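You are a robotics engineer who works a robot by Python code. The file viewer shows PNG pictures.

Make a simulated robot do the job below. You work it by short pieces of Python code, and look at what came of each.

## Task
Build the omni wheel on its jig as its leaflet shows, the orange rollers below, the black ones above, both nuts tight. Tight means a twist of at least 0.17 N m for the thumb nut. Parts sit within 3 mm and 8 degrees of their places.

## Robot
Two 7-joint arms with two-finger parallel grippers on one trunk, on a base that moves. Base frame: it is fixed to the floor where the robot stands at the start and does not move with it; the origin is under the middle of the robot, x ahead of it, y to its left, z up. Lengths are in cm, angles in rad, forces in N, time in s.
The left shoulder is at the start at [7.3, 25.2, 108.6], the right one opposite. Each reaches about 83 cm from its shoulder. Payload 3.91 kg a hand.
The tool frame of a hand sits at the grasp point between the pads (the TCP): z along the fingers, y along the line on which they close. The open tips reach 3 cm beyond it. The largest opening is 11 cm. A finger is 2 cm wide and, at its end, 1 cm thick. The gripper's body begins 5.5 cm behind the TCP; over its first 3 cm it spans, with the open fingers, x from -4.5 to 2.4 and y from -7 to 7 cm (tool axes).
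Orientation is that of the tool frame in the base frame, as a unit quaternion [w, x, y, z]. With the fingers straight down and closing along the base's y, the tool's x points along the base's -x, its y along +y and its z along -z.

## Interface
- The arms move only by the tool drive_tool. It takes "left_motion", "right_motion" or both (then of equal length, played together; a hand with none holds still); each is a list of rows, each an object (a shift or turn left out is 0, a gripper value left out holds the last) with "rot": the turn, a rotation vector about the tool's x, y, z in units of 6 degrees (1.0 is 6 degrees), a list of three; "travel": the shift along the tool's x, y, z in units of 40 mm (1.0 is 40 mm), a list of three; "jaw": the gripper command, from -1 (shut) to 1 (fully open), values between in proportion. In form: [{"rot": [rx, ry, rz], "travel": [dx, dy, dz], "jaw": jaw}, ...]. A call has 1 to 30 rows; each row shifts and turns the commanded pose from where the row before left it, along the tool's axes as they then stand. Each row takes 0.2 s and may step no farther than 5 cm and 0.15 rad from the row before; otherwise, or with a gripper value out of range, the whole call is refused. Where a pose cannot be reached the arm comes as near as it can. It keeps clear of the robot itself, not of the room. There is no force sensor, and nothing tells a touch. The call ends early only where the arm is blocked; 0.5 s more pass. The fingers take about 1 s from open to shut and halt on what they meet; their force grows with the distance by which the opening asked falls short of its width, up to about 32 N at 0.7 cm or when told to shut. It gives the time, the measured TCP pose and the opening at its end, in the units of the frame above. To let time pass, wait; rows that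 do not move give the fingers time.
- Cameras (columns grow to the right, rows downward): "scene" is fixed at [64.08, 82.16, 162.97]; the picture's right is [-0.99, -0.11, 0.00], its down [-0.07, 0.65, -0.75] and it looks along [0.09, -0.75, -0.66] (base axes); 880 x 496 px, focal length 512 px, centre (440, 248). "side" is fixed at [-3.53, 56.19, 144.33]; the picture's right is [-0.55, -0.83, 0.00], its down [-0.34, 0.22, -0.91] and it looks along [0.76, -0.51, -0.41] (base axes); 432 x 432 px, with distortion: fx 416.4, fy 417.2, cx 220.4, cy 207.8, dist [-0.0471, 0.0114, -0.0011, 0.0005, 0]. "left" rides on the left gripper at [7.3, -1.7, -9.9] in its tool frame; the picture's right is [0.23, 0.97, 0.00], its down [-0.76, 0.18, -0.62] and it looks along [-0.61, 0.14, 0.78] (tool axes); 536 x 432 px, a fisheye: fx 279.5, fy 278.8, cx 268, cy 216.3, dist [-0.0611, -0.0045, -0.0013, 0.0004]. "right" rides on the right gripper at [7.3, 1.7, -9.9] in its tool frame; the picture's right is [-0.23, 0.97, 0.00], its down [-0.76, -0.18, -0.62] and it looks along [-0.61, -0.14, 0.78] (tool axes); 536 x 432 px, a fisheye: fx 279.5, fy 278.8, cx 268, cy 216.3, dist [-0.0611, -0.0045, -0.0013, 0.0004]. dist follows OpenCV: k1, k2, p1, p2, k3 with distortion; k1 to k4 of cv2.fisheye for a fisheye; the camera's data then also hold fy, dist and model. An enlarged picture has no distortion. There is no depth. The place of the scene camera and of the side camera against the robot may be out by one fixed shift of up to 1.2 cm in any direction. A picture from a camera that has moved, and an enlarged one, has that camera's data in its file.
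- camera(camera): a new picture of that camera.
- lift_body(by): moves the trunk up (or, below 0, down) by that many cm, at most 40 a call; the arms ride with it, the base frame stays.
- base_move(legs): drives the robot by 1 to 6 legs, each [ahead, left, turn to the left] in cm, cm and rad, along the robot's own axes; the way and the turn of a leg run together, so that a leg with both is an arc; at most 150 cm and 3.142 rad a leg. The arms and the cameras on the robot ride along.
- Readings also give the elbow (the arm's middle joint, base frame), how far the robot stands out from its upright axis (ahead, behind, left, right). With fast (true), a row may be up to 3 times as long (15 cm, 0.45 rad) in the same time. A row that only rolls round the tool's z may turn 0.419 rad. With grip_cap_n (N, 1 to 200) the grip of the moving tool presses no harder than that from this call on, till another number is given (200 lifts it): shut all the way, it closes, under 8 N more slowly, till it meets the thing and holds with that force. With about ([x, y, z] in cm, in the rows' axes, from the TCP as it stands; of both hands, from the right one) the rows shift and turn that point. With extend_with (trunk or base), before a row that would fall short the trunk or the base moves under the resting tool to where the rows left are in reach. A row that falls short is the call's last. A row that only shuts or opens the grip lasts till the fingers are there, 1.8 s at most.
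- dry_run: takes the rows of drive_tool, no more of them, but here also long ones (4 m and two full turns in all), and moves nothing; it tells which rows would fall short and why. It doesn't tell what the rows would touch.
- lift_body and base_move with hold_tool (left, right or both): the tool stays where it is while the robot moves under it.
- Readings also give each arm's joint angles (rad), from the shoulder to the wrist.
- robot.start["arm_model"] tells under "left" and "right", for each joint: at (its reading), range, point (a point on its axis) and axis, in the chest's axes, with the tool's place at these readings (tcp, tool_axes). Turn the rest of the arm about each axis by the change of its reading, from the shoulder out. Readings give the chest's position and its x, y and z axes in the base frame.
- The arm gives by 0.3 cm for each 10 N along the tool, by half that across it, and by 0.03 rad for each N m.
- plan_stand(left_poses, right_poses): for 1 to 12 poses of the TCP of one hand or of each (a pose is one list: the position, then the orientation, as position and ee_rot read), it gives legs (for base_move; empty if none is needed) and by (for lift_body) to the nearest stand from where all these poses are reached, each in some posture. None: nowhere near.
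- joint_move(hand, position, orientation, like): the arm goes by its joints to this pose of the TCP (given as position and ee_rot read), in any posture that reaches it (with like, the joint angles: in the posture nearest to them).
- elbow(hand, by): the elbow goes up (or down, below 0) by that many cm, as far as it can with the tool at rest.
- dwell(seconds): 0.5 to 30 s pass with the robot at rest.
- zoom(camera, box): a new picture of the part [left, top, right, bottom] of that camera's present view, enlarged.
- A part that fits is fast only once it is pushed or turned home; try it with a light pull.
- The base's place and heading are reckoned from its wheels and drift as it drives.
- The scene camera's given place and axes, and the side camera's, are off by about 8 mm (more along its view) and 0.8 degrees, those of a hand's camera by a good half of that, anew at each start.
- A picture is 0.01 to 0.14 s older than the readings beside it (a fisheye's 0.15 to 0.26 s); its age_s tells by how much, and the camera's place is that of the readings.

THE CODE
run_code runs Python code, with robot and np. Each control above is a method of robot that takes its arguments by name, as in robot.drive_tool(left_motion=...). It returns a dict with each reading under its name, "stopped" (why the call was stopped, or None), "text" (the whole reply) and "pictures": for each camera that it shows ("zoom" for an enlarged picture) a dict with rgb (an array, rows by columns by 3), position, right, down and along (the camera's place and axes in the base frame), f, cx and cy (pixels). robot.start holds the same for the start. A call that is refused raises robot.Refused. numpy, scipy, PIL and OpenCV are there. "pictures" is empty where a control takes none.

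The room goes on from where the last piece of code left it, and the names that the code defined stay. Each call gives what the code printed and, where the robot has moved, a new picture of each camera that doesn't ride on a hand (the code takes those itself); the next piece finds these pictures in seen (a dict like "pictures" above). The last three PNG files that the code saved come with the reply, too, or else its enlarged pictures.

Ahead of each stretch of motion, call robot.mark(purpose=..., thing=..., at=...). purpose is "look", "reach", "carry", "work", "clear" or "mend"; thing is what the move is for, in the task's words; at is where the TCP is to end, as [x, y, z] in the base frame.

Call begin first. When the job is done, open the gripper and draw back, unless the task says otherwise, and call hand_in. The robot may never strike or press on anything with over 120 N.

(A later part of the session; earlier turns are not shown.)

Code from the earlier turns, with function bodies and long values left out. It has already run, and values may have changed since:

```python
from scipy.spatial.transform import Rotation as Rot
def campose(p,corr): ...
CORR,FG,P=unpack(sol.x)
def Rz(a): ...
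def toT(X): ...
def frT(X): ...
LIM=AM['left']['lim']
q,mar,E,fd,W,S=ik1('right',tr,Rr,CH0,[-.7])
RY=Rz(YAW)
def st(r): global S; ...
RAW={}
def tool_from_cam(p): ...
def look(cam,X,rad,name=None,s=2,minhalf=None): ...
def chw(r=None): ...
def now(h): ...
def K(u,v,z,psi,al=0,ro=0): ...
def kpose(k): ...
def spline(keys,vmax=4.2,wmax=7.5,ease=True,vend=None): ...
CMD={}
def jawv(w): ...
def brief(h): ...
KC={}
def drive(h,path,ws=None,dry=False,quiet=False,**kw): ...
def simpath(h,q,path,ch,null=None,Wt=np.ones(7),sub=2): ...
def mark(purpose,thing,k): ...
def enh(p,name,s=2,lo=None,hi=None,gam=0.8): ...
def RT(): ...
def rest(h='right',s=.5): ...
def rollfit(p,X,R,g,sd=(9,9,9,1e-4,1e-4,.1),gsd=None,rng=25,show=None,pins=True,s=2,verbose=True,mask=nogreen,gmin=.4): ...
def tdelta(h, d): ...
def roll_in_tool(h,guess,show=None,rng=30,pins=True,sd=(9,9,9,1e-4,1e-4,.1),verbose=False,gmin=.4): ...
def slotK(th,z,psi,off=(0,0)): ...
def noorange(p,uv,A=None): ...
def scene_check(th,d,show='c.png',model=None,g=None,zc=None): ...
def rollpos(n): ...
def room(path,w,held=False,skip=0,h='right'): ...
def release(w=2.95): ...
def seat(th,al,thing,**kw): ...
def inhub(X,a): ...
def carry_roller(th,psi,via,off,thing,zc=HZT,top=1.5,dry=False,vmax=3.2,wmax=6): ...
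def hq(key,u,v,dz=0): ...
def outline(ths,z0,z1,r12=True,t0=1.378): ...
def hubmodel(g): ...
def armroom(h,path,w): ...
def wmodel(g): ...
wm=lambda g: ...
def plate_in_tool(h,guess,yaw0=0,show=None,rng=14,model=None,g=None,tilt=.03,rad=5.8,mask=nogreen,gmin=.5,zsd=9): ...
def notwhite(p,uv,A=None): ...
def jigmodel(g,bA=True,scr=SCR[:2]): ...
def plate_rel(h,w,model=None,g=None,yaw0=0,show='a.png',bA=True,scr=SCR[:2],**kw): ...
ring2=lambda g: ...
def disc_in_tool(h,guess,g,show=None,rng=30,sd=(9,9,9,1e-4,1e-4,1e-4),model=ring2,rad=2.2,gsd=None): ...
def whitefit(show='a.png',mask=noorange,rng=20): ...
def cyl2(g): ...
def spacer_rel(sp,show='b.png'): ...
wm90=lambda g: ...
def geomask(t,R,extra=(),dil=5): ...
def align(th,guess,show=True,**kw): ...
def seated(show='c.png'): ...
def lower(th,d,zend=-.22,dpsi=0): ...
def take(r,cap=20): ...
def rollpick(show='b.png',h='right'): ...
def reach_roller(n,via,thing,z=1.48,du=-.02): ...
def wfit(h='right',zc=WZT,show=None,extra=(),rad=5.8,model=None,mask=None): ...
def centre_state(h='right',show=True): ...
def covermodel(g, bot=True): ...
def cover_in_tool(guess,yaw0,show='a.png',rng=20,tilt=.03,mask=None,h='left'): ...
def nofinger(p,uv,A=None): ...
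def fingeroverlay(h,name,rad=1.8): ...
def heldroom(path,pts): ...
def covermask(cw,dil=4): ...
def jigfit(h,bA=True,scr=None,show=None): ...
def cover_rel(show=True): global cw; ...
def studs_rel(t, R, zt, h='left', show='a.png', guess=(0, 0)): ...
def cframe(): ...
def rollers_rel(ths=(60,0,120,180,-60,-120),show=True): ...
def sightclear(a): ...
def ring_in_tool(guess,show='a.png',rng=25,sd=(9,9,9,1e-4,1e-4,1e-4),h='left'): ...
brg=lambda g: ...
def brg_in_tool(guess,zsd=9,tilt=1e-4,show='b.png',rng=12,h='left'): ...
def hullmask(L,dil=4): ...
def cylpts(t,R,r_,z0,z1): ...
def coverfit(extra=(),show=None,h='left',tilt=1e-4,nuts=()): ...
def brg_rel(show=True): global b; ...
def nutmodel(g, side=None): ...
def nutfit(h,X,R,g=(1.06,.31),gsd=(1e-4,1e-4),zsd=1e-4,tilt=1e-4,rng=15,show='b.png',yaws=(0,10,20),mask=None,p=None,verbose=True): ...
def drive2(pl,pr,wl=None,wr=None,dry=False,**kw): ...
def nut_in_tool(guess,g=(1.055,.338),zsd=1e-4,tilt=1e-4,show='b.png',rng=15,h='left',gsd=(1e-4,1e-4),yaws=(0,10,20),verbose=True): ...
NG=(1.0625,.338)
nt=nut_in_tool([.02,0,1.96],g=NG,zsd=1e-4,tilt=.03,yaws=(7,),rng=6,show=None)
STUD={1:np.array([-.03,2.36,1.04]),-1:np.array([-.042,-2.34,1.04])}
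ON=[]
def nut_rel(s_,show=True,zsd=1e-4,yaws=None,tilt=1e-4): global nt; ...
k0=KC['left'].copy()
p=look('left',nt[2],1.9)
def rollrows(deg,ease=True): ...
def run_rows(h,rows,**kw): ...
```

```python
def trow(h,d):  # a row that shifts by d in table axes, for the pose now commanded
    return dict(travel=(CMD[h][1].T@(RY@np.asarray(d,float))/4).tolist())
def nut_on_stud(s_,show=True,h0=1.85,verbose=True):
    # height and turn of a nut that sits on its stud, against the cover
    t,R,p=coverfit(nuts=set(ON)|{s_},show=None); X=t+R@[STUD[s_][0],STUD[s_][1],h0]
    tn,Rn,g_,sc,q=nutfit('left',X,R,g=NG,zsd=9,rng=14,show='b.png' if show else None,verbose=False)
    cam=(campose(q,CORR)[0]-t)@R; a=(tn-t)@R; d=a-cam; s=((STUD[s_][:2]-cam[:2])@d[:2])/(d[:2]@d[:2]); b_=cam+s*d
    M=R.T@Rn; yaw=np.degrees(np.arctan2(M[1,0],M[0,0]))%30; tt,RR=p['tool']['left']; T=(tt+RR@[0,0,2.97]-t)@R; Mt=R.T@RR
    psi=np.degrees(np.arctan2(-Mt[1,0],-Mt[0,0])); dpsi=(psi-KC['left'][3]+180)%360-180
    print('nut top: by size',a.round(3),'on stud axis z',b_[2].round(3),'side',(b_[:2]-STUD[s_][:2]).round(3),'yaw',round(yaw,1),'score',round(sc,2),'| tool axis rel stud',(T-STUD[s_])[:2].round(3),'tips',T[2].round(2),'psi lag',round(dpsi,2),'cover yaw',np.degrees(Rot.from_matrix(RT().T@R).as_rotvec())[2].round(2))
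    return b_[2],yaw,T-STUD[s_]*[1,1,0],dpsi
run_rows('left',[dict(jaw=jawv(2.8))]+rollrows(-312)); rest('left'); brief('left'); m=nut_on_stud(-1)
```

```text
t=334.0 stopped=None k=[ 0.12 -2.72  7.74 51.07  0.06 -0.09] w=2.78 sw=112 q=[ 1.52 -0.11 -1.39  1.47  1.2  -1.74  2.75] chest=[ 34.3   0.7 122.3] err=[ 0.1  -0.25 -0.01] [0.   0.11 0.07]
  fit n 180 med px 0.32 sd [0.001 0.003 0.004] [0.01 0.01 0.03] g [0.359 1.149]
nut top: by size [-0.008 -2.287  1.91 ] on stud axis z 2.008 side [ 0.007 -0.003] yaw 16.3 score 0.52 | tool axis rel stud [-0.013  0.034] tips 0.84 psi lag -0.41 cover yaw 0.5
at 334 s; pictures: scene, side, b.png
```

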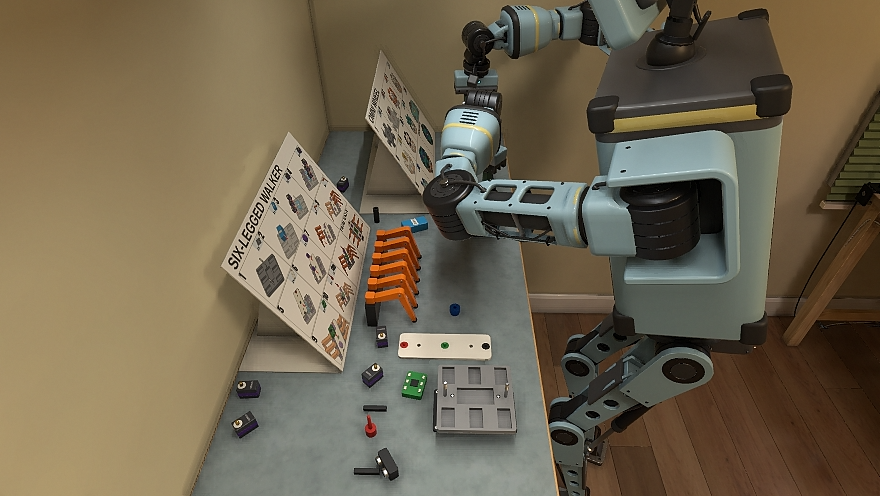

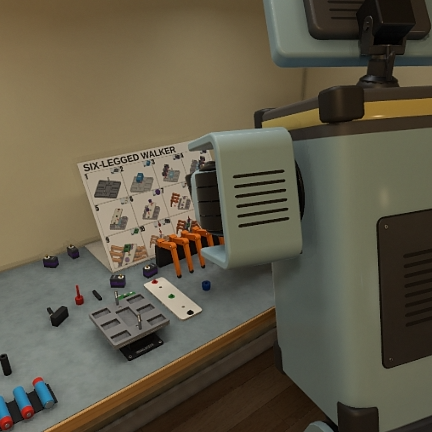

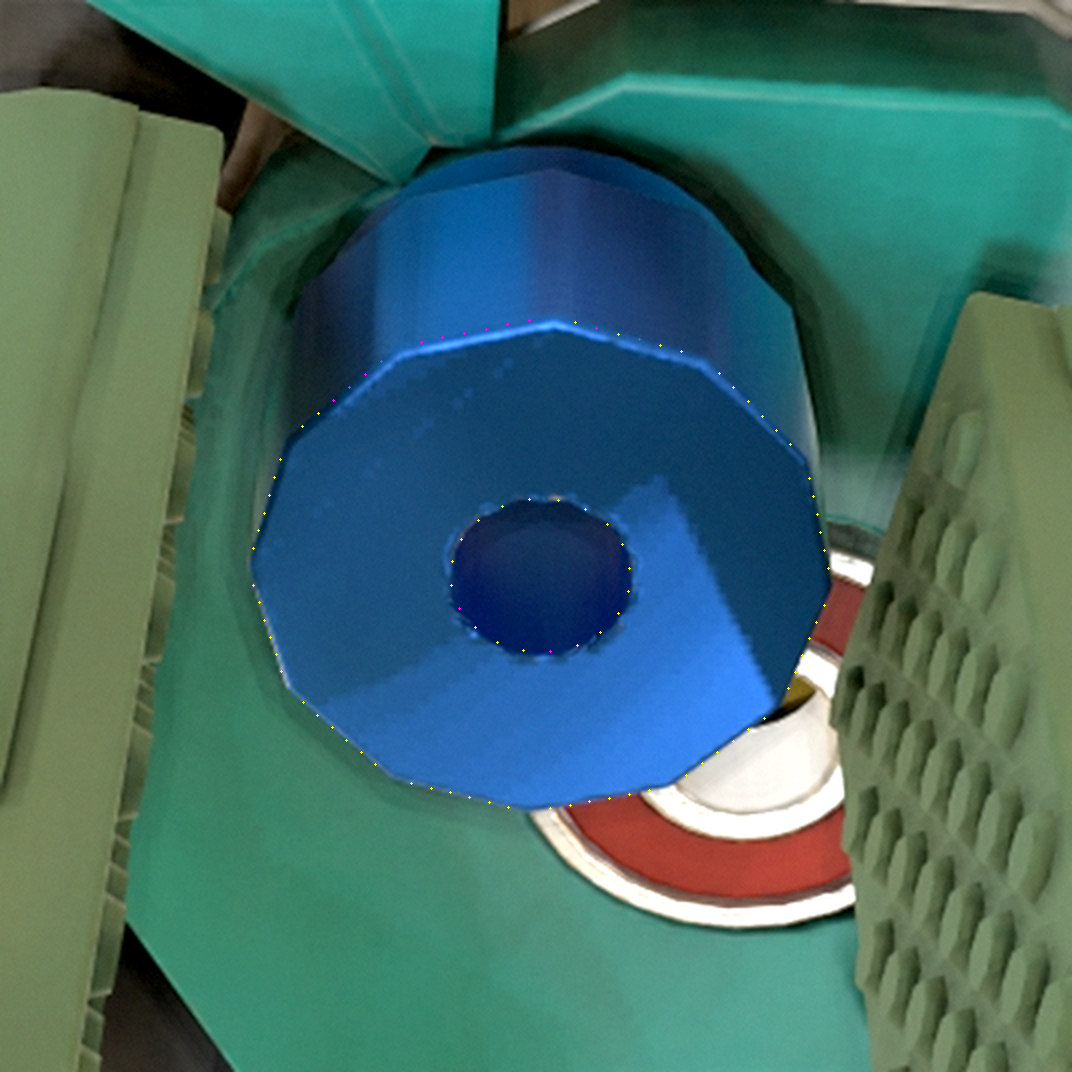

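```python
def stroke(deg=312,dz=0,cap=9):
    rows=([dict(travel=[0,0,dz/4],jaw=jawv(2.5))] if False else [])+[dict(jaw=-1)]
    if dz: rows+=[dict(travel=[0,0,dz/4])]
    run_rows('left',rows+rollrows(deg),grip_cap_n=cap)
def yawlag():
    t,R=now('left'); return round(float(np.degrees(Rot.from_matrix(R@CMD['left'][1].T).as_rotvec()@RY)[2]),3)
stroke(312,dz=.05); brief('left')
run_rows('left',[dict(jaw=jawv(2.8))]+rollrows(-312)); rest('left'); brief('left'); m=nut_on_stud(-1)
```

```text
t=338.3 stopped=None k=[   0.12   -2.69    7.78 -261.05   -0.2     0.13] w=1.99 sw=90 q=[ 1.77 -0.1  -1.67  1.46  1.48 -1.48 -2.64] chest=[ 34.3   0.7 122.3] err=[ 0.1  -0.23  0.08] [ 0.22 -0.1  -0.05]
t=342.5 stopped=None k=[ 0.13 -2.73  7.69 51.25  0.06 -0.08] w=2.8 sw=111 q=[ 1.52 -0.11 -1.4   1.46  1.21 -1.72  2.75] chest=[ 34.3   0.7 122.3] err=[ 0.11 -0.26 -0.01] [0.   0.1  0.25]
  fit n 177 med px 0.28 sd [0.001 0.003 0.004] [0.01 0.01 0.03] g [0.359 1.149]
nut top: by size [-0.008 -2.248  1.781] on stud axis z 1.933 side [-0.008  0.004] yaw 2.8 score 0.48 | tool axis rel stud [ 0.031 -0.031] tips 0.75 psi lag 0.06 cover yaw 0.25
at 343 s; pictures: scene, side, b.png
```

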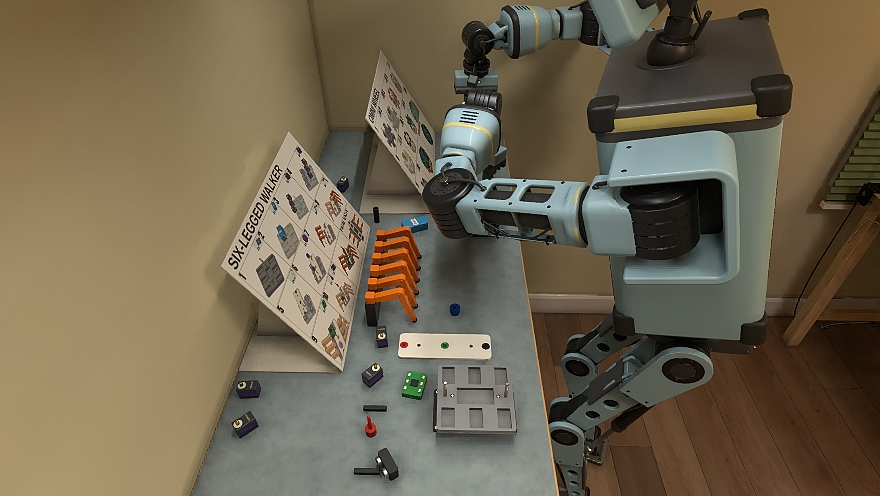

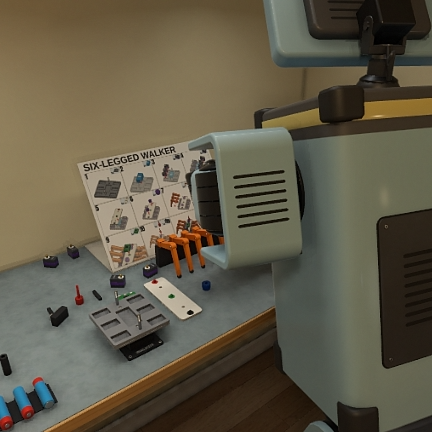

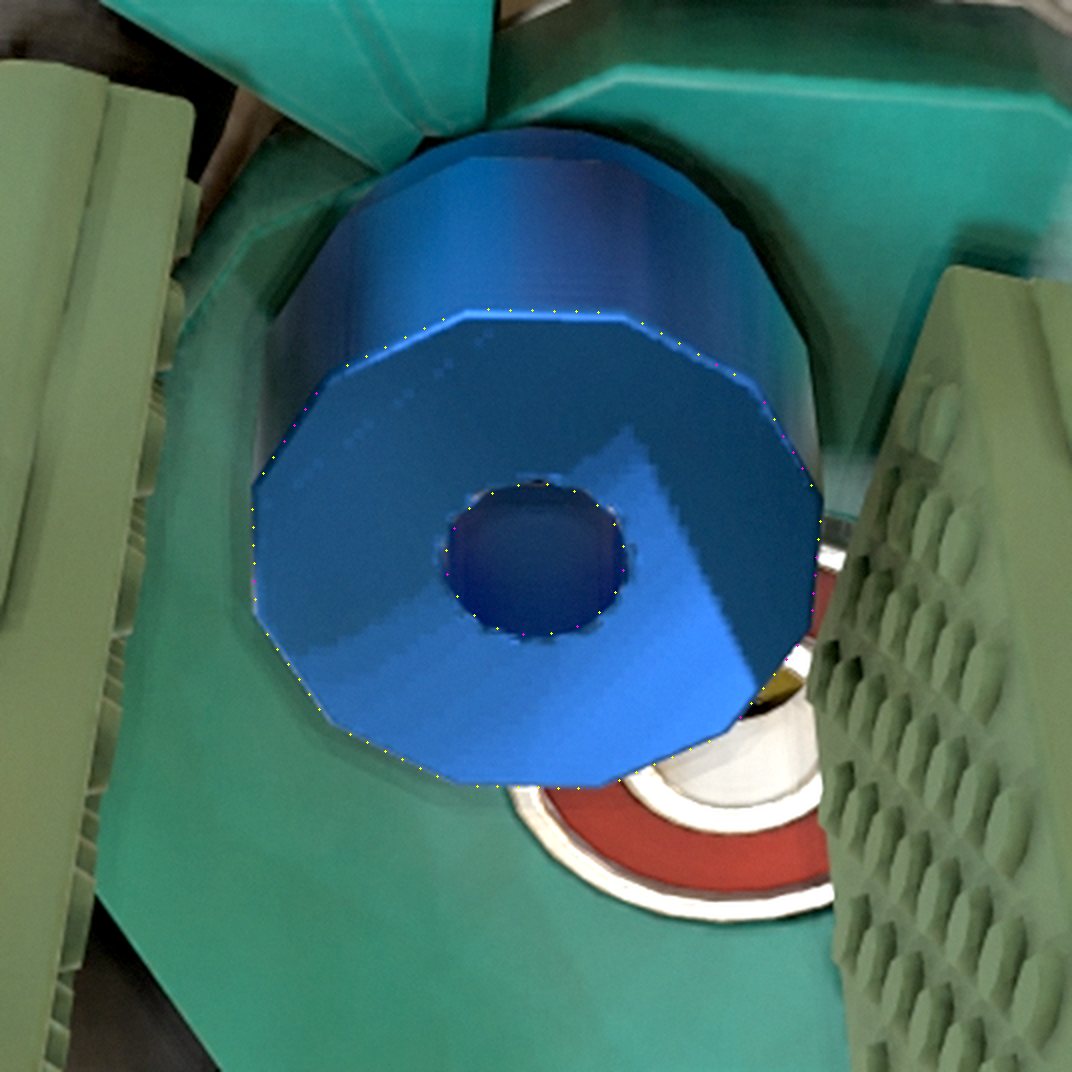

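```python
y0=m[1]; stroke(312,dz=.07); brief('left')
run_rows('left',[dict(jaw=jawv(2.8))]+rollrows(-312)); rest('left'); brief('left'); m=nut_on_stud(-1); print('yaw slip',((m[1]-(y0-312))+15)%30-15)
```

```text
t=346.8 stopped=None k=[   0.15   -2.74    7.58 -261.16   -0.01    0.02] w=1.98 sw=90 q=[ 1.77 -0.1  -1.67  1.46  1.48 -1.47 -2.64] chest=[ 34.3   0.7 122.3] err=[ 0.13 -0.27 -0.05] [ 0.02 -0.02 -0.16]
t=350.8 stopped=None k=[ 0.14 -2.81  7.6  51.08 -0.02 -0.07] w=2.8 sw=111 q=[ 1.53 -0.11 -1.41  1.46  1.22 -1.72  2.75] chest=[ 34.3   0.7 122.2] err=[ 0.12 -0.34 -0.03] [0.06 0.04 0.08]
  fit n 176 med px 0.38 sd [0.001 0.003 0.005] [0.01 0.01 0.03] g [0.359 1.149]
nut top: by size [-0.018 -2.278  1.738] on stud axis z 1.841 side [-0.005  0.002] yaw 17.6 score 0.49 | tool axis rel stud [ 0.006 -0.037] tips 0.68 psi lag 0.17 cover yaw -0.04
yaw slip -3.135253280538734
at 351 s; pictures: scene, side, b.png
```

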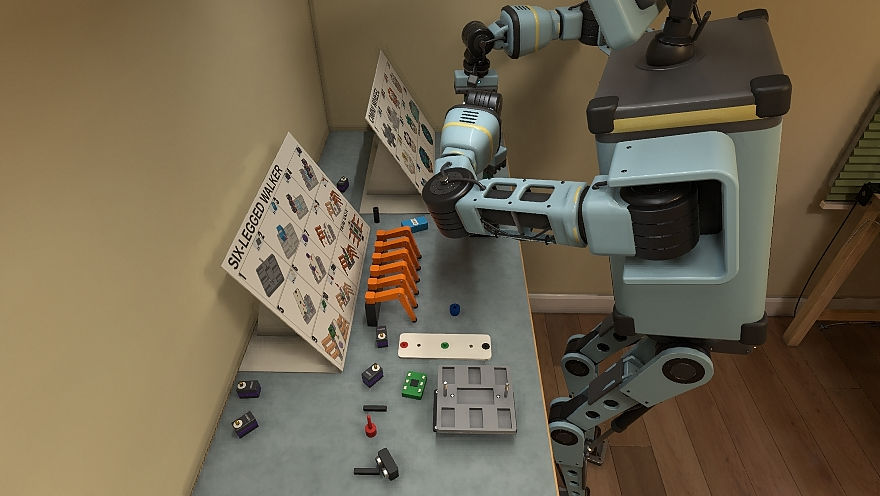

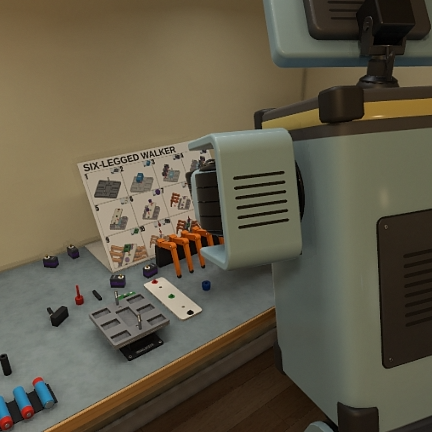

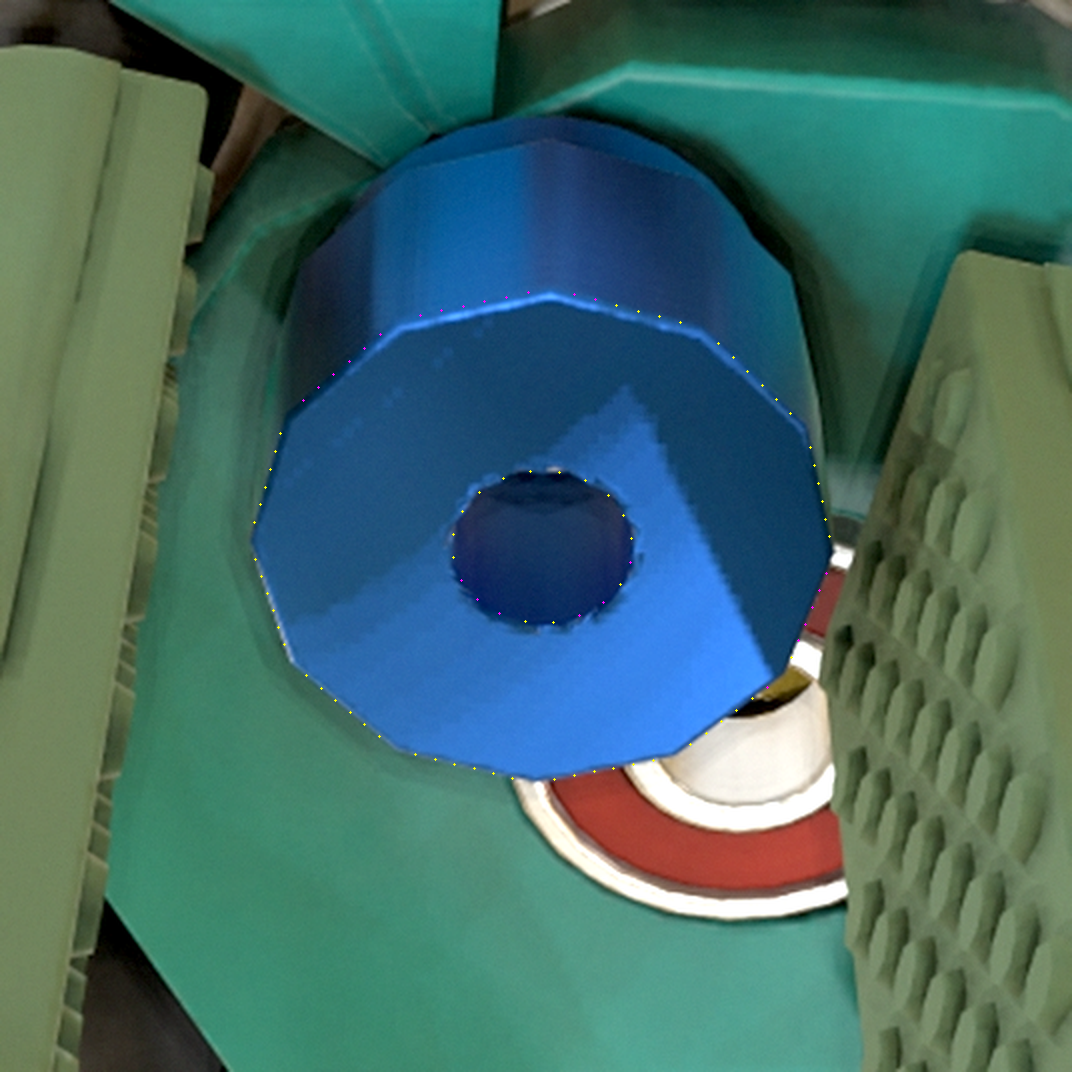

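```python
y0=m[1]; stroke(312,dz=.08); rest('left'); brief('left'); m=nut_on_stud(-1); print('yaw slip',((m[1]-(y0-312))+15)%30-15,'lag',yawlag())
```

```text
t=355.7 stopped=None k=[   0.04   -2.59    7.53 -260.98    0.05    0.09] w=1.99 sw=90 q=[ 1.77 -0.1  -1.67  1.47  1.48 -1.47 -2.64] chest=[ 34.3   0.7 122.3] err=[ 0.01 -0.12 -0.02] [-0.04 -0.1   0.02]
  fit n 164 med px 0.34 sd [0.002 0.003 0.005] [0.01 0.01 0.02] g [0.359 1.149]
nut top: by size [-0.102 -2.145  1.473] on stud axis z 1.791 side [0.016 0.006] yaw 2.3 score 0.59 | tool axis rel stud [-0.015  0.045] tips 0.56 psi lag -0.09 cover yaw 0.15
yaw slip -3.3065476354193493 lag 0.022
at 356 s; pictures: scene, side, b.png
```

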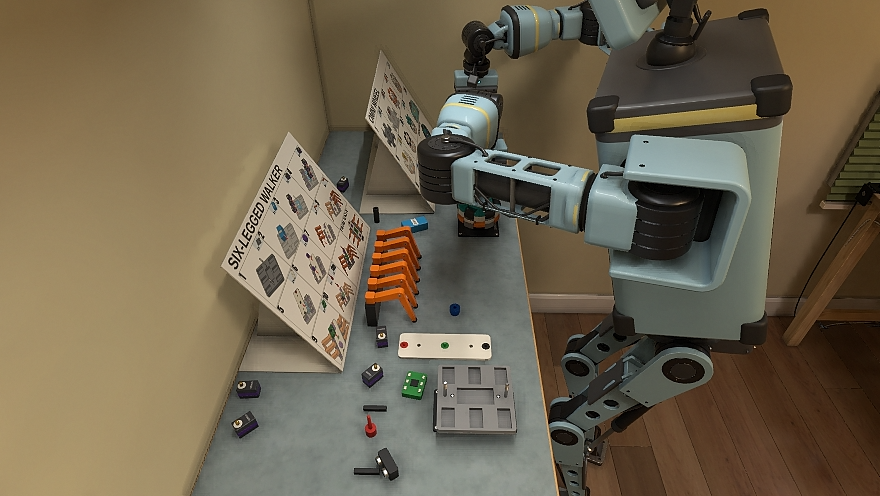

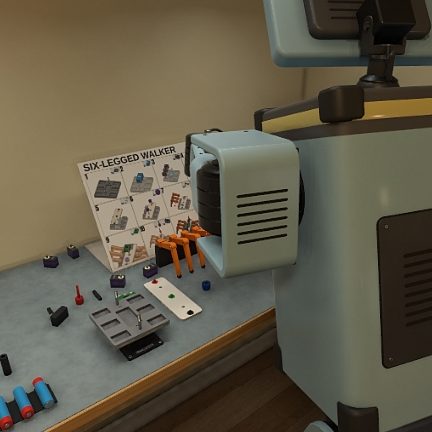

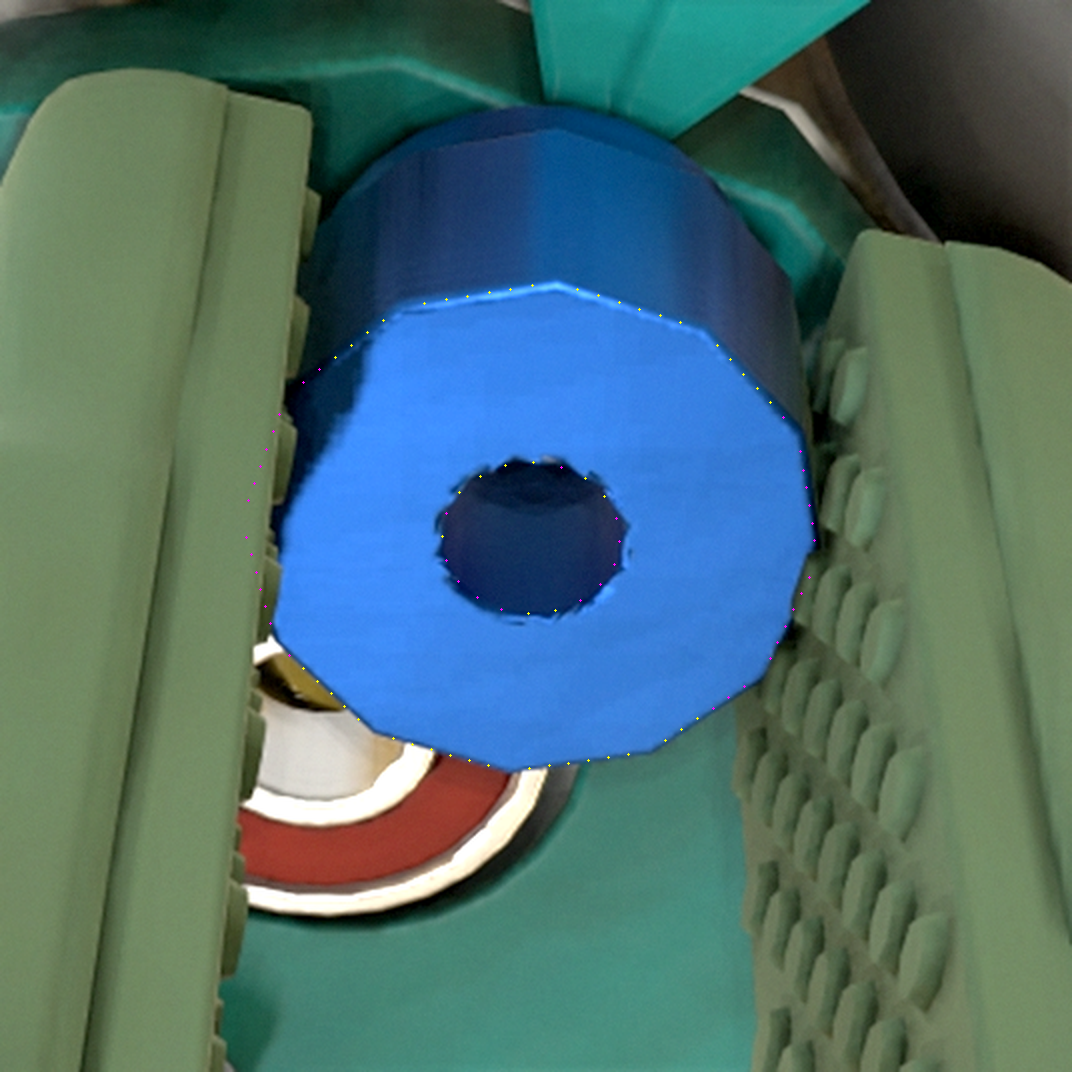

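```python
def nutyaw(show=None):
    now('left'); tt,RR=tool_from_cam(RAW['left'][1]); best=None
    n_=nut_in_tool([0,0,NZ],g=NG,zsd=9,rng=12,show=show,yaws=(0,7.5,15,22.5),verbose=False); return n_[1],n_[0]
def rundown(chunks=(104,104,104),cap=9,dz=0):
    run_rows('left',[dict(jaw=-1)]+([dict(travel=[0,0,dz/4])] if dz else []),grip_cap_n=cap); rest('left'); y,_=nutyaw(); print('grip: yaw in tool',round(y,1),_.round(2),'lag',yawlag(),'w',S['left_width'])
    for c in chunks:
        run_rows('left',rollrows(c,ease=False)); rest('left'); y2,x2=nutyaw('b.png'); sl=(y2-y+15)%30-15; y=y2
        print('turned',c,'psi',round(KC['left'][3]),'slip mod 30',round(sl,1),x2.round(2),'lag',yawlag(),'w',S['left_width'])
        if abs(sl)>3.5: return True
    return False
run_rows('left',[dict(jaw=jawv(2.8))]+rollrows(-312)); rest('left'); m=nut_on_stud(-1,show=False); NZ=2.97-(m[0]-.08-m[2][2])
sl=rundown(dz=.04)
```

```text
fit n 178 med px 0.27 sd [0.001 0.003 0.004] [0.01 0.01 0.02] g [0.359 1.149]
nut top: by size [-0.003 -2.231  1.567] on stud axis z 1.747 side [-0.012  0.006] yaw 2.8 score 0.49 | tool axis rel stud [0.015 0.071] tips 0.59 psi lag -0.14 cover yaw 0.16
grip: yaw in tool 11.7 [-0.19  0.05  2.2 ] lag 0.032 w 2.04
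turned 104 psi -53 slip mod 30 -1.4 [-0.02  0.    1.92] lag 0.181 w 2.05
turned 104 psi -157 slip mod 30 -6.8 [-0.12 -0.    1.88] lag -0.084 w 2.13
at 366 s; pictures: scene, side, b.png
```

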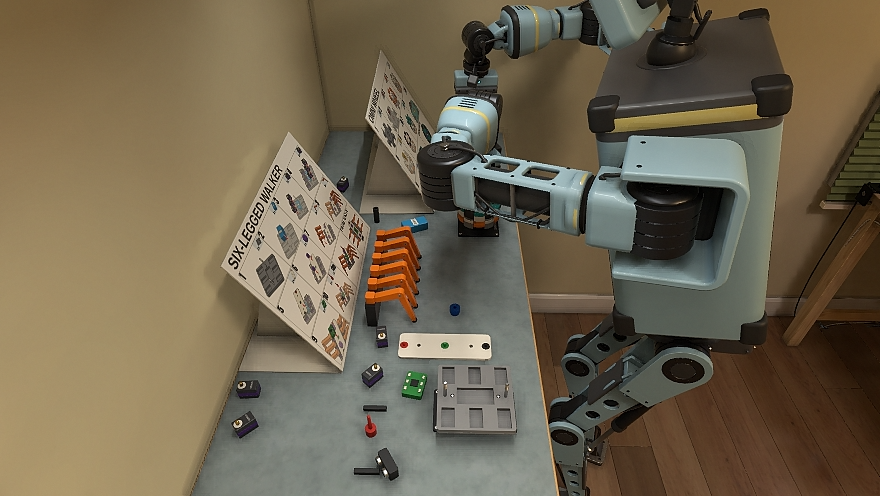

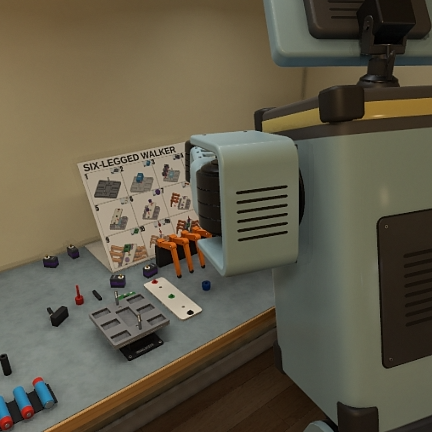

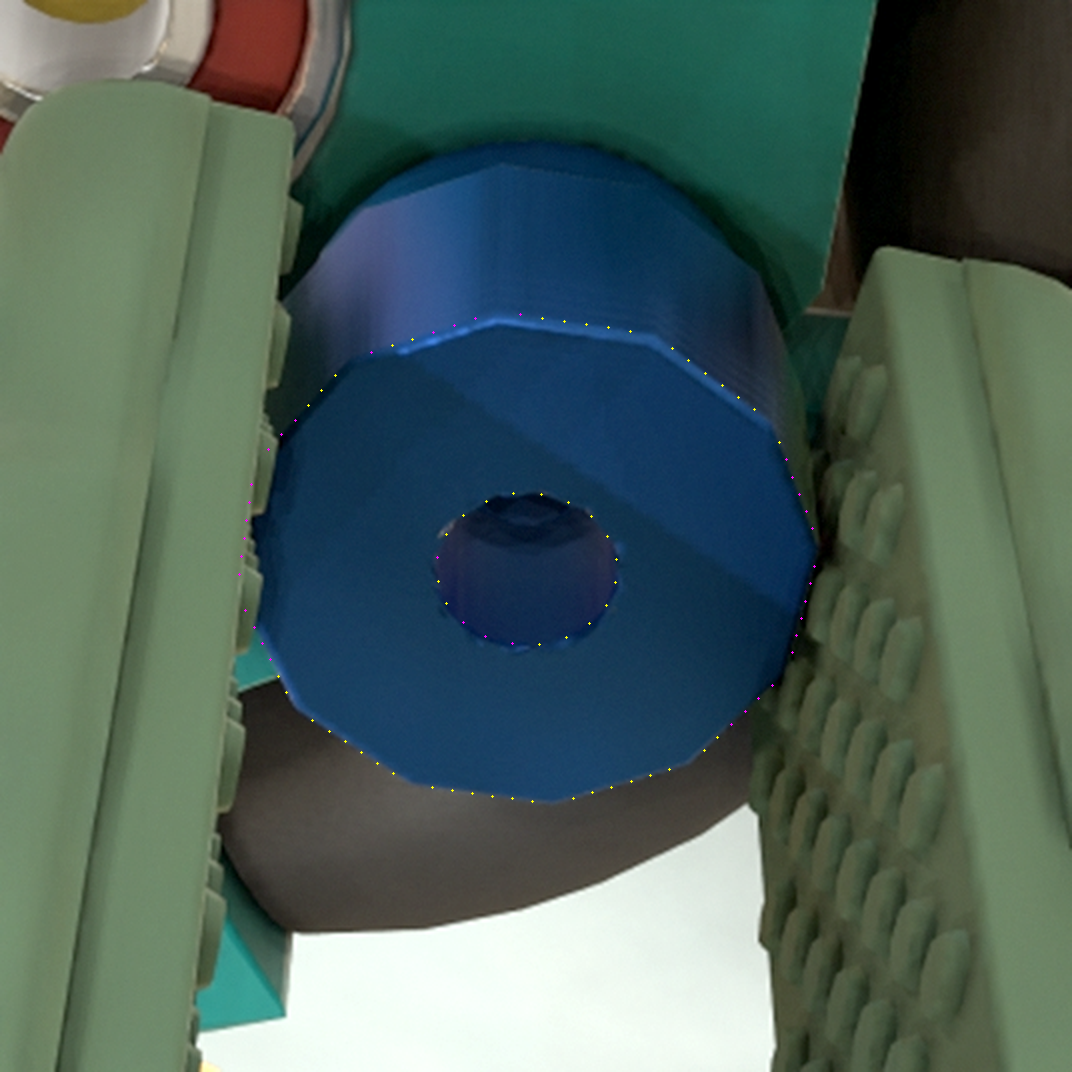

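```python
def twistinfo(s_):
    t,R,p=coverfit(nuts=set(ON)|{s_},show=None); tt,RR=p['tool']['left']; Mt=R.T@RR; psi=np.degrees(np.arctan2(-Mt[1,0],-Mt[0,0]))
    y,x=nutyaw('b.png'); M=(R.T@RR@np.diag([1.,-1,-1])@Rz(np.radians(y))); ny=np.degrees(np.arctan2(M[1,0],M[0,0]))%30
    print('psi cmd',round(KC['left'][3],1),'lag reading',yawlag(),'lag vs cover',round((psi-KC['left'][3]+180)%360-180,2),'q7',round(S['left_joint angles'][6],4),'nut yaw on wheel',round(ny,1),'in tool',round(y,1),'w',S['left_width']); return ny
twistinfo(-1)
run_rows('left',[dict(jaw=-1),dict(rot=[0,0,1.]),dict(rot=[0,0,1.])],grip_cap_n=20); rest('left'); twistinfo(-1)
```

```text
fit n 218 med px 0.21 sd [0.002 0.001 0.004] [0.01 0.01 0.02] g [0.359 1.149]
psi cmd -157.0 lag reading -0.084 lag vs cover 0.5 q7 -0.833 nut yaw on wheel 27.1 in tool 3.6 w 2.13
  fit n 226 med px 0.2 sd [0.002 0.001 0.004] [0.01 0.01 0.02] g [0.359 1.149]
psi cmd -169.0 lag reading 0.152 lag vs cover 0.63 q7 -1.038 nut yaw on wheel 27.1 in tool -14.5 w 2.05
at 367 s; pictures: scene, side, b.png
```

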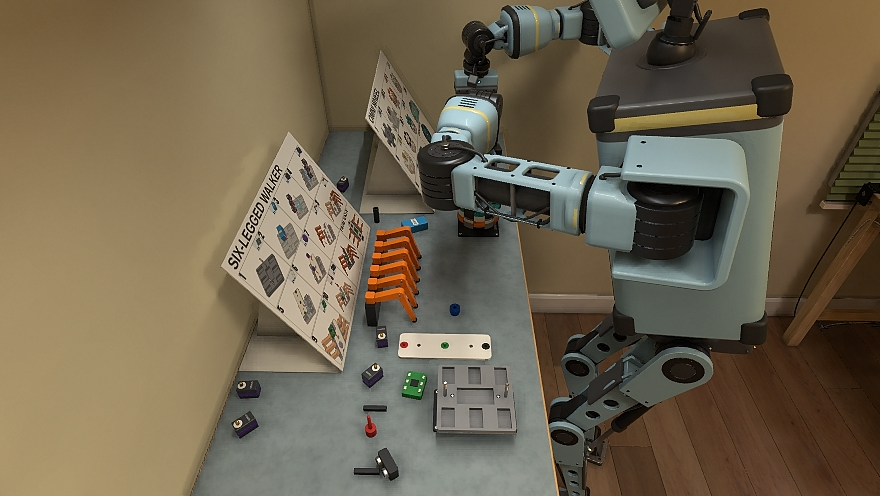

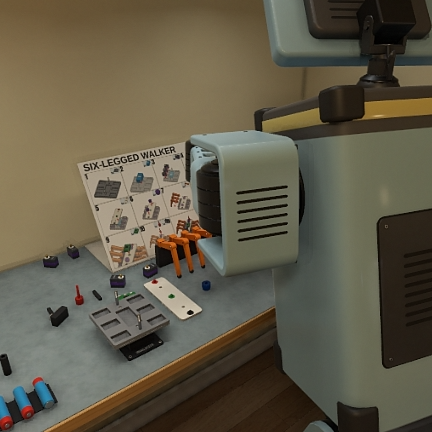

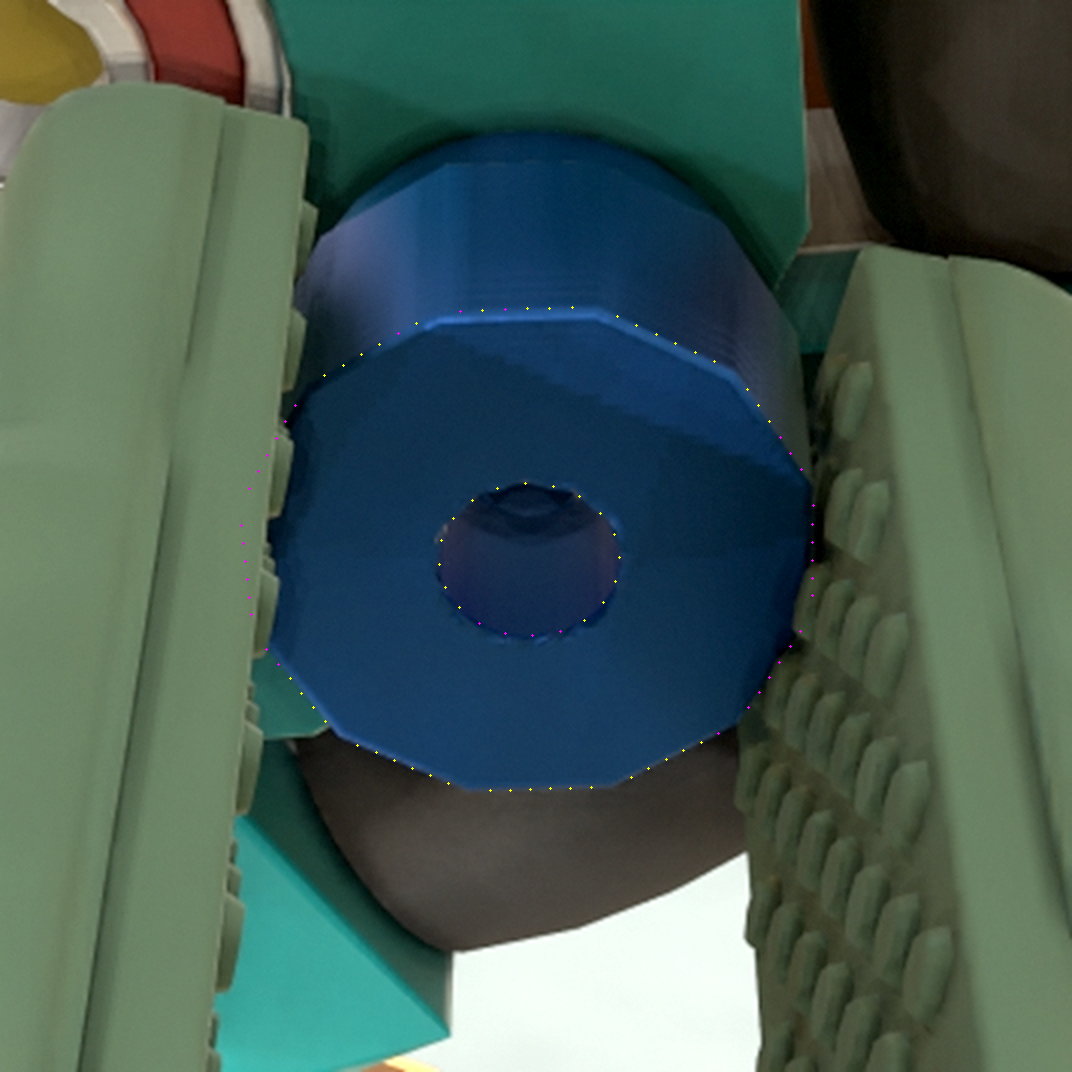

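```python
run_rows('left',[dict(jaw=-1)],grip_cap_n=200); rest('left'); twistinfo(-1)
for i in range(2):
    run_rows('left',[dict(rot=[0,0,1.25])]*2); rest('left'); twistinfo(-1)
```

```text
fit n 223 med px 0.23 sd [0.002 0.001 0.004] [0.01 0.01 0.02] g [0.359 1.149]
psi cmd -169.0 lag reading 0.148 lag vs cover 0.62 q7 -1.038 nut yaw on wheel 27.3 in tool -14.3 w 1.99
  fit n 231 med px 0.22 sd [0.002 0.001 0.004] [0.01 0.01 0.02] g [0.359 1.149]
psi cmd -184.0 lag reading 0.347 lag vs cover 0.96 q7 -1.295 nut yaw on wheel 18.6 in tool -8.4 w 1.95
  fit n 223 med px 0.24 sd [0.002 0.001 0.004] [0.01 0.01 0.02] g [0.359 1.149]
psi cmd -199.0 lag reading 0.456 lag vs cover 1.08 q7 -1.553 nut yaw on wheel 5.6 in tool -6.4 w 1.95
at 371 s; pictures: scene, side, b.png
```

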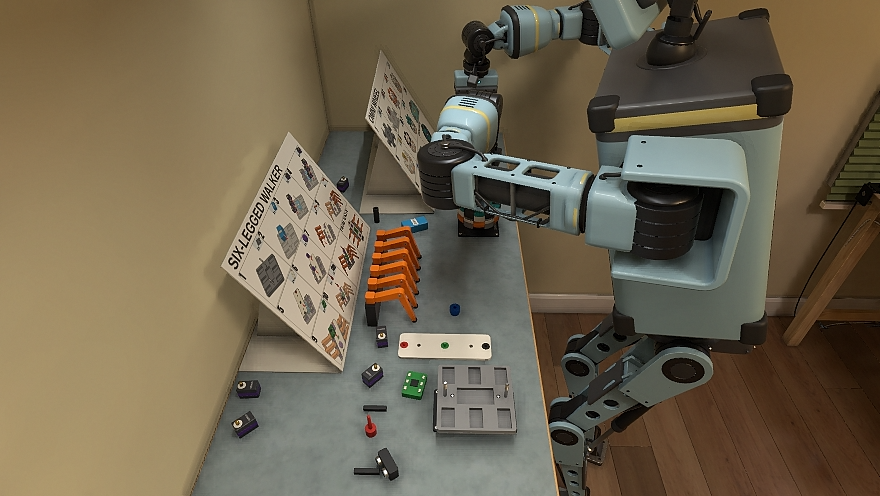

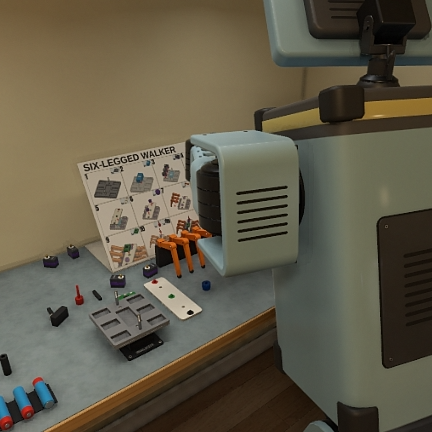

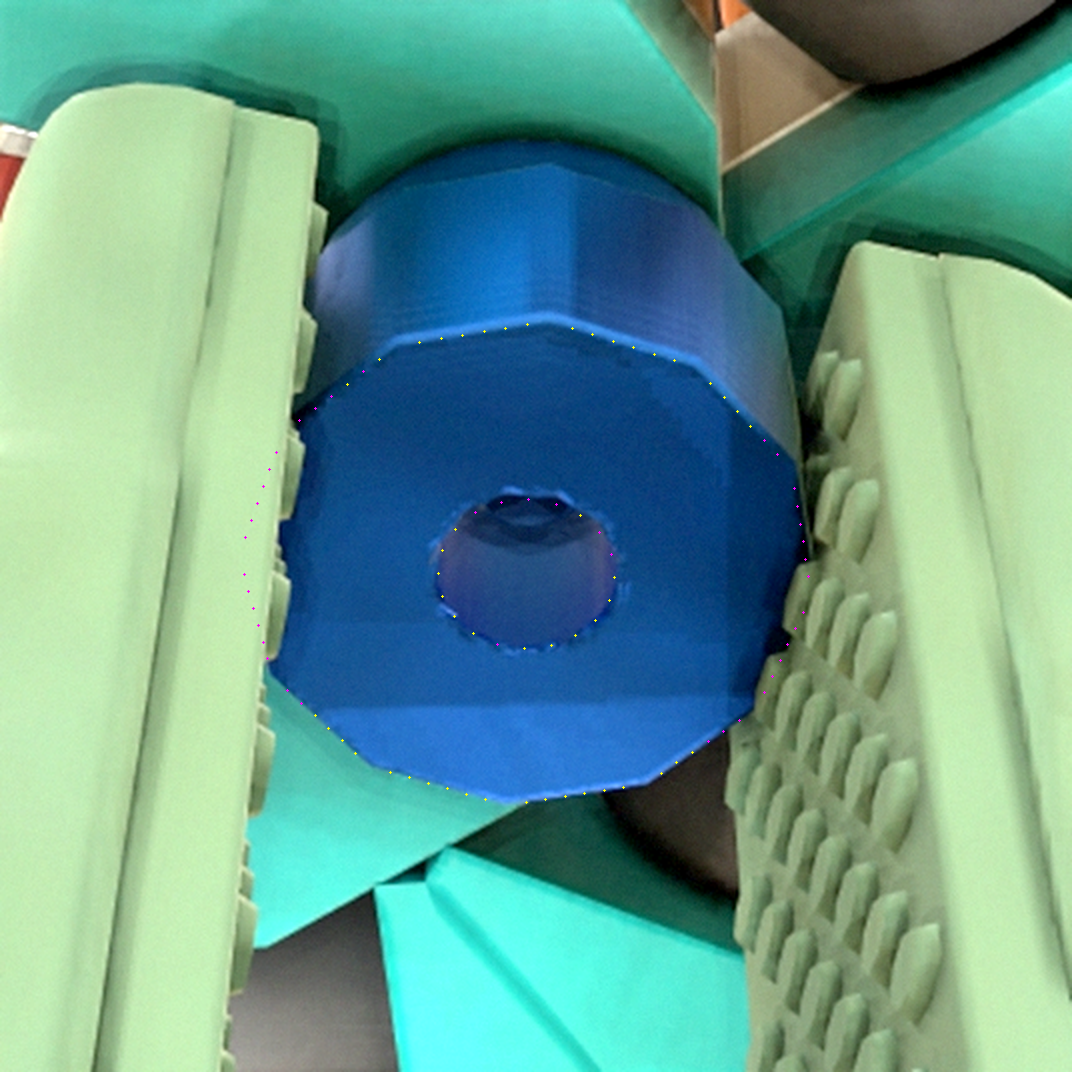

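```python
mark('clear','thumb nut',KC['left']); run_rows('left',[dict(jaw=jawv(2.9))]); rest('left'); twistinfo(-1); brief('left'); m=nut_on_stud(-1,h0=1.65)
```

```text
fit n 210 med px 0.23 sd [0.002 0.001 0.004] [0.01 0.01 0.02] g [0.359 1.149]
psi cmd -199.0 lag reading -0.02 lag vs cover 0.48 q7 -1.559 nut yaw on wheel 5.8 in tool -5.7 w 2.93
t=373.1 stopped=None k=[   0.09   -2.71    7.48 -199.02   -0.12    0.11] w=2.93 sw=91 q=[ 1.75 -0.1  -1.65  1.46  1.46 -1.49 -1.56] chest=[ 34.3   0.7 122.3] err=[ 0.07 -0.25 -0.03] [ 0.15  0.07 -0.02]
  fit n 208 med px 0.22 sd [0.002 0.001 0.004] [0.01 0.01 0.02] g [0.359 1.149]
nut top: by size [-0.092 -2.32   1.624] on stud axis z 1.705 side [0.002 0.015] yaw 5.9 score 0.54 | tool axis rel stud [ 0.048 -0.006] tips 0.56 psi lag 0.49 cover yaw -0.54
at 373 s; pictures: scene, side, b.png
```

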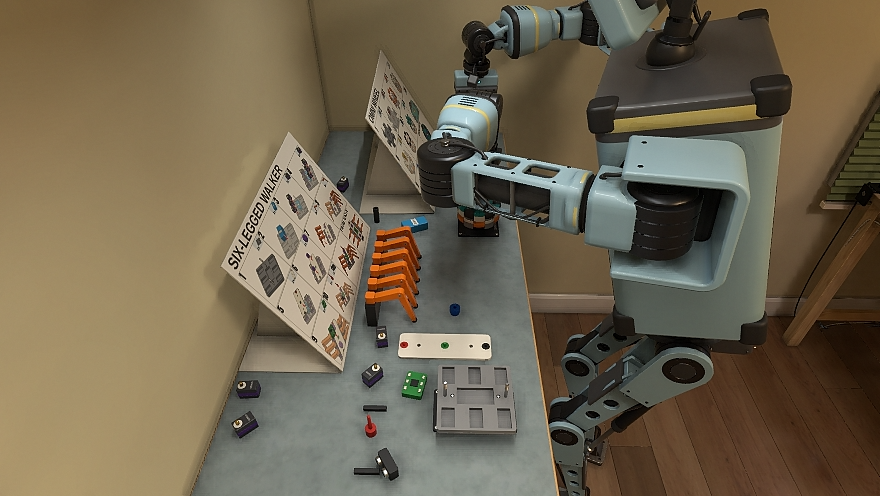

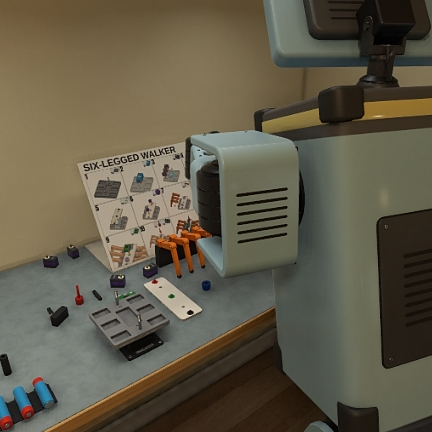

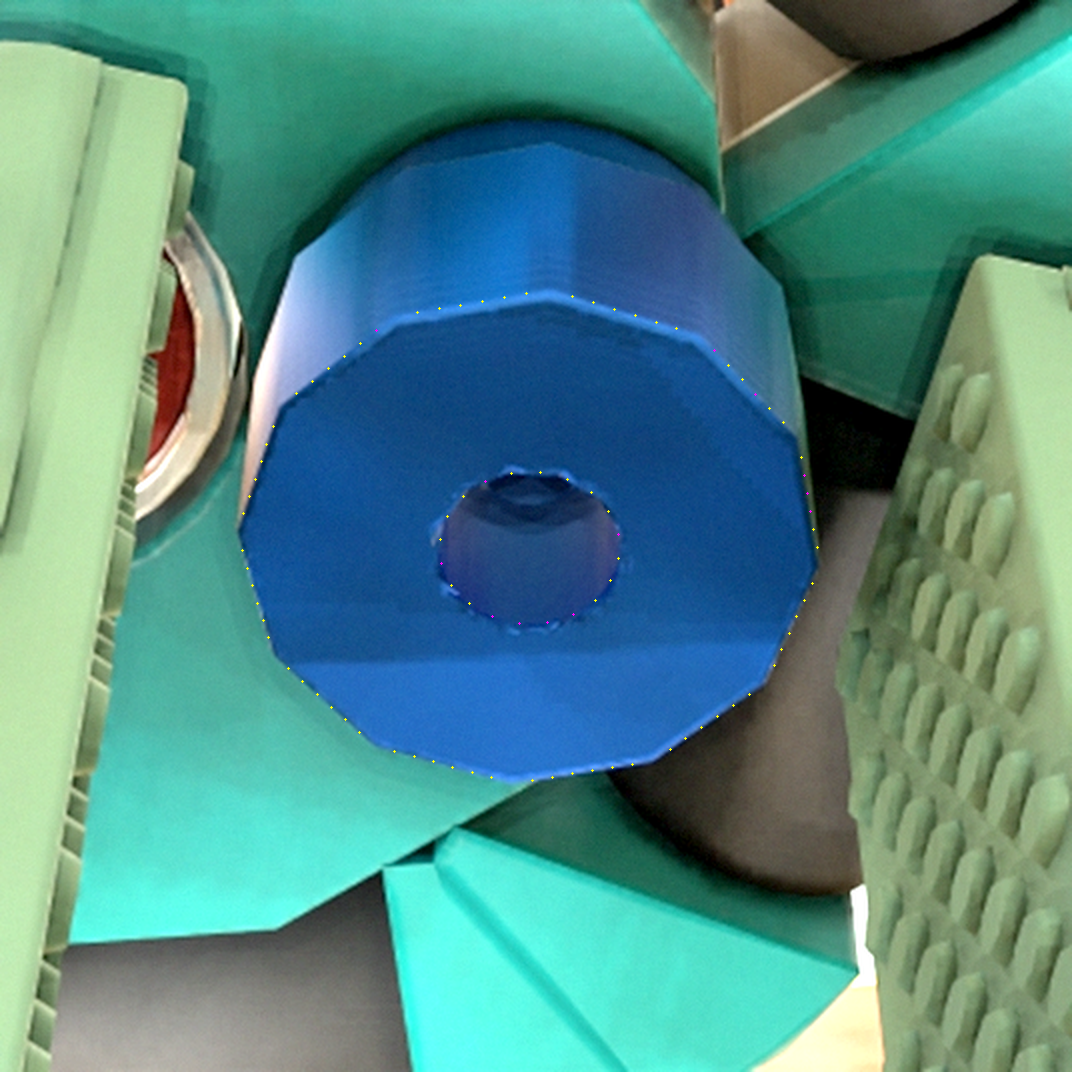

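```python
ON=[-1]
X=frT([5.8,29.5,1.48]); zs=look('scene',X,3); n=nutfit('scene',X,RY,g=NG,rng=20,mask=lambda p,uv,A=None:np.ones(len(uv),bool),p=zs,show='a.png'); N1=toT(n[0])[:2]
print(N1.round(2),np.degrees(Rot.from_matrix(RY.T@n[1]).as_rotvec())[2]%30,n[3])
k0=KC['left'].copy(); PN1=-68; kn=K(N1[0]-.08,N1[1]+.03,2.5,PN1)
keys=[k0+[0,0,2.2,4,0,0],K(1.2,4,10.8,-165),K(3.4,16,10,-122),K(5.3,26.8,7,-86),K(kn[0],kn[1],4.0,PN1-5),kn]
path=spline([k0]+keys,vmax=3.2,wmax=8.3); print(path[:,:4].round(1)); print(room(np.vstack([k0,path]),2.9,h='left',skip=-1),armroom('left',path,2.9))
Q=simpath('left',np.array(S['left_joint angles']),path,chw()); print(np.minimum(Q-LIM[:,0],LIM[:,1]-Q).min(0).round(2)); _=drive('left',path,dry=True)
```

```text
fit n 92 med px 0.24 sd [0.002 0.002 0.   ] [0.01 0.01 0.71] g [1.062 0.338]
[ 5.85 29.41] 11.271779151769762 0.9456521739130435
[[   0.    -2.5    9.  -197. ]
 [   0.1   -1.9   10.2 -189.2]
 [   0.4   -0.2   10.6 -181. ]
 [   0.8    2.    10.7 -172.9]
 [   1.2    4.1   10.8 -164.7]
 [   1.6    6.1   10.8 -156.6]
 [   2.     8.4   10.7 -148.4]
 [   2.4   10.7   10.5 -140.3]
 [   2.9   13.    10.3 -132.1]
 [   3.3   15.4   10.1 -124. ]
 [   3.7   17.9    9.7 -115.8]
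 [   4.2   20.5    9.2 -107.7]
 [   4.6   23.1    8.5  -99.5]
 [   5.1   25.4    7.7  -91.4]
 [   5.4   27.5    6.5  -83.2]
 [   5.7   29.3    4.6  -75.1]
 [   5.8   29.4    3.2  -70.1]
 [   5.8   29.4    2.5  -68. ]]
(1.06, 2.61, 3.1) {'legs': 3.1, 'table': 5.2}
[1.18 0.32 0.9  0.23 1.37 0.45 1.49]
every row is in reach
at 373 s; pictures: scene, side, a.png
```

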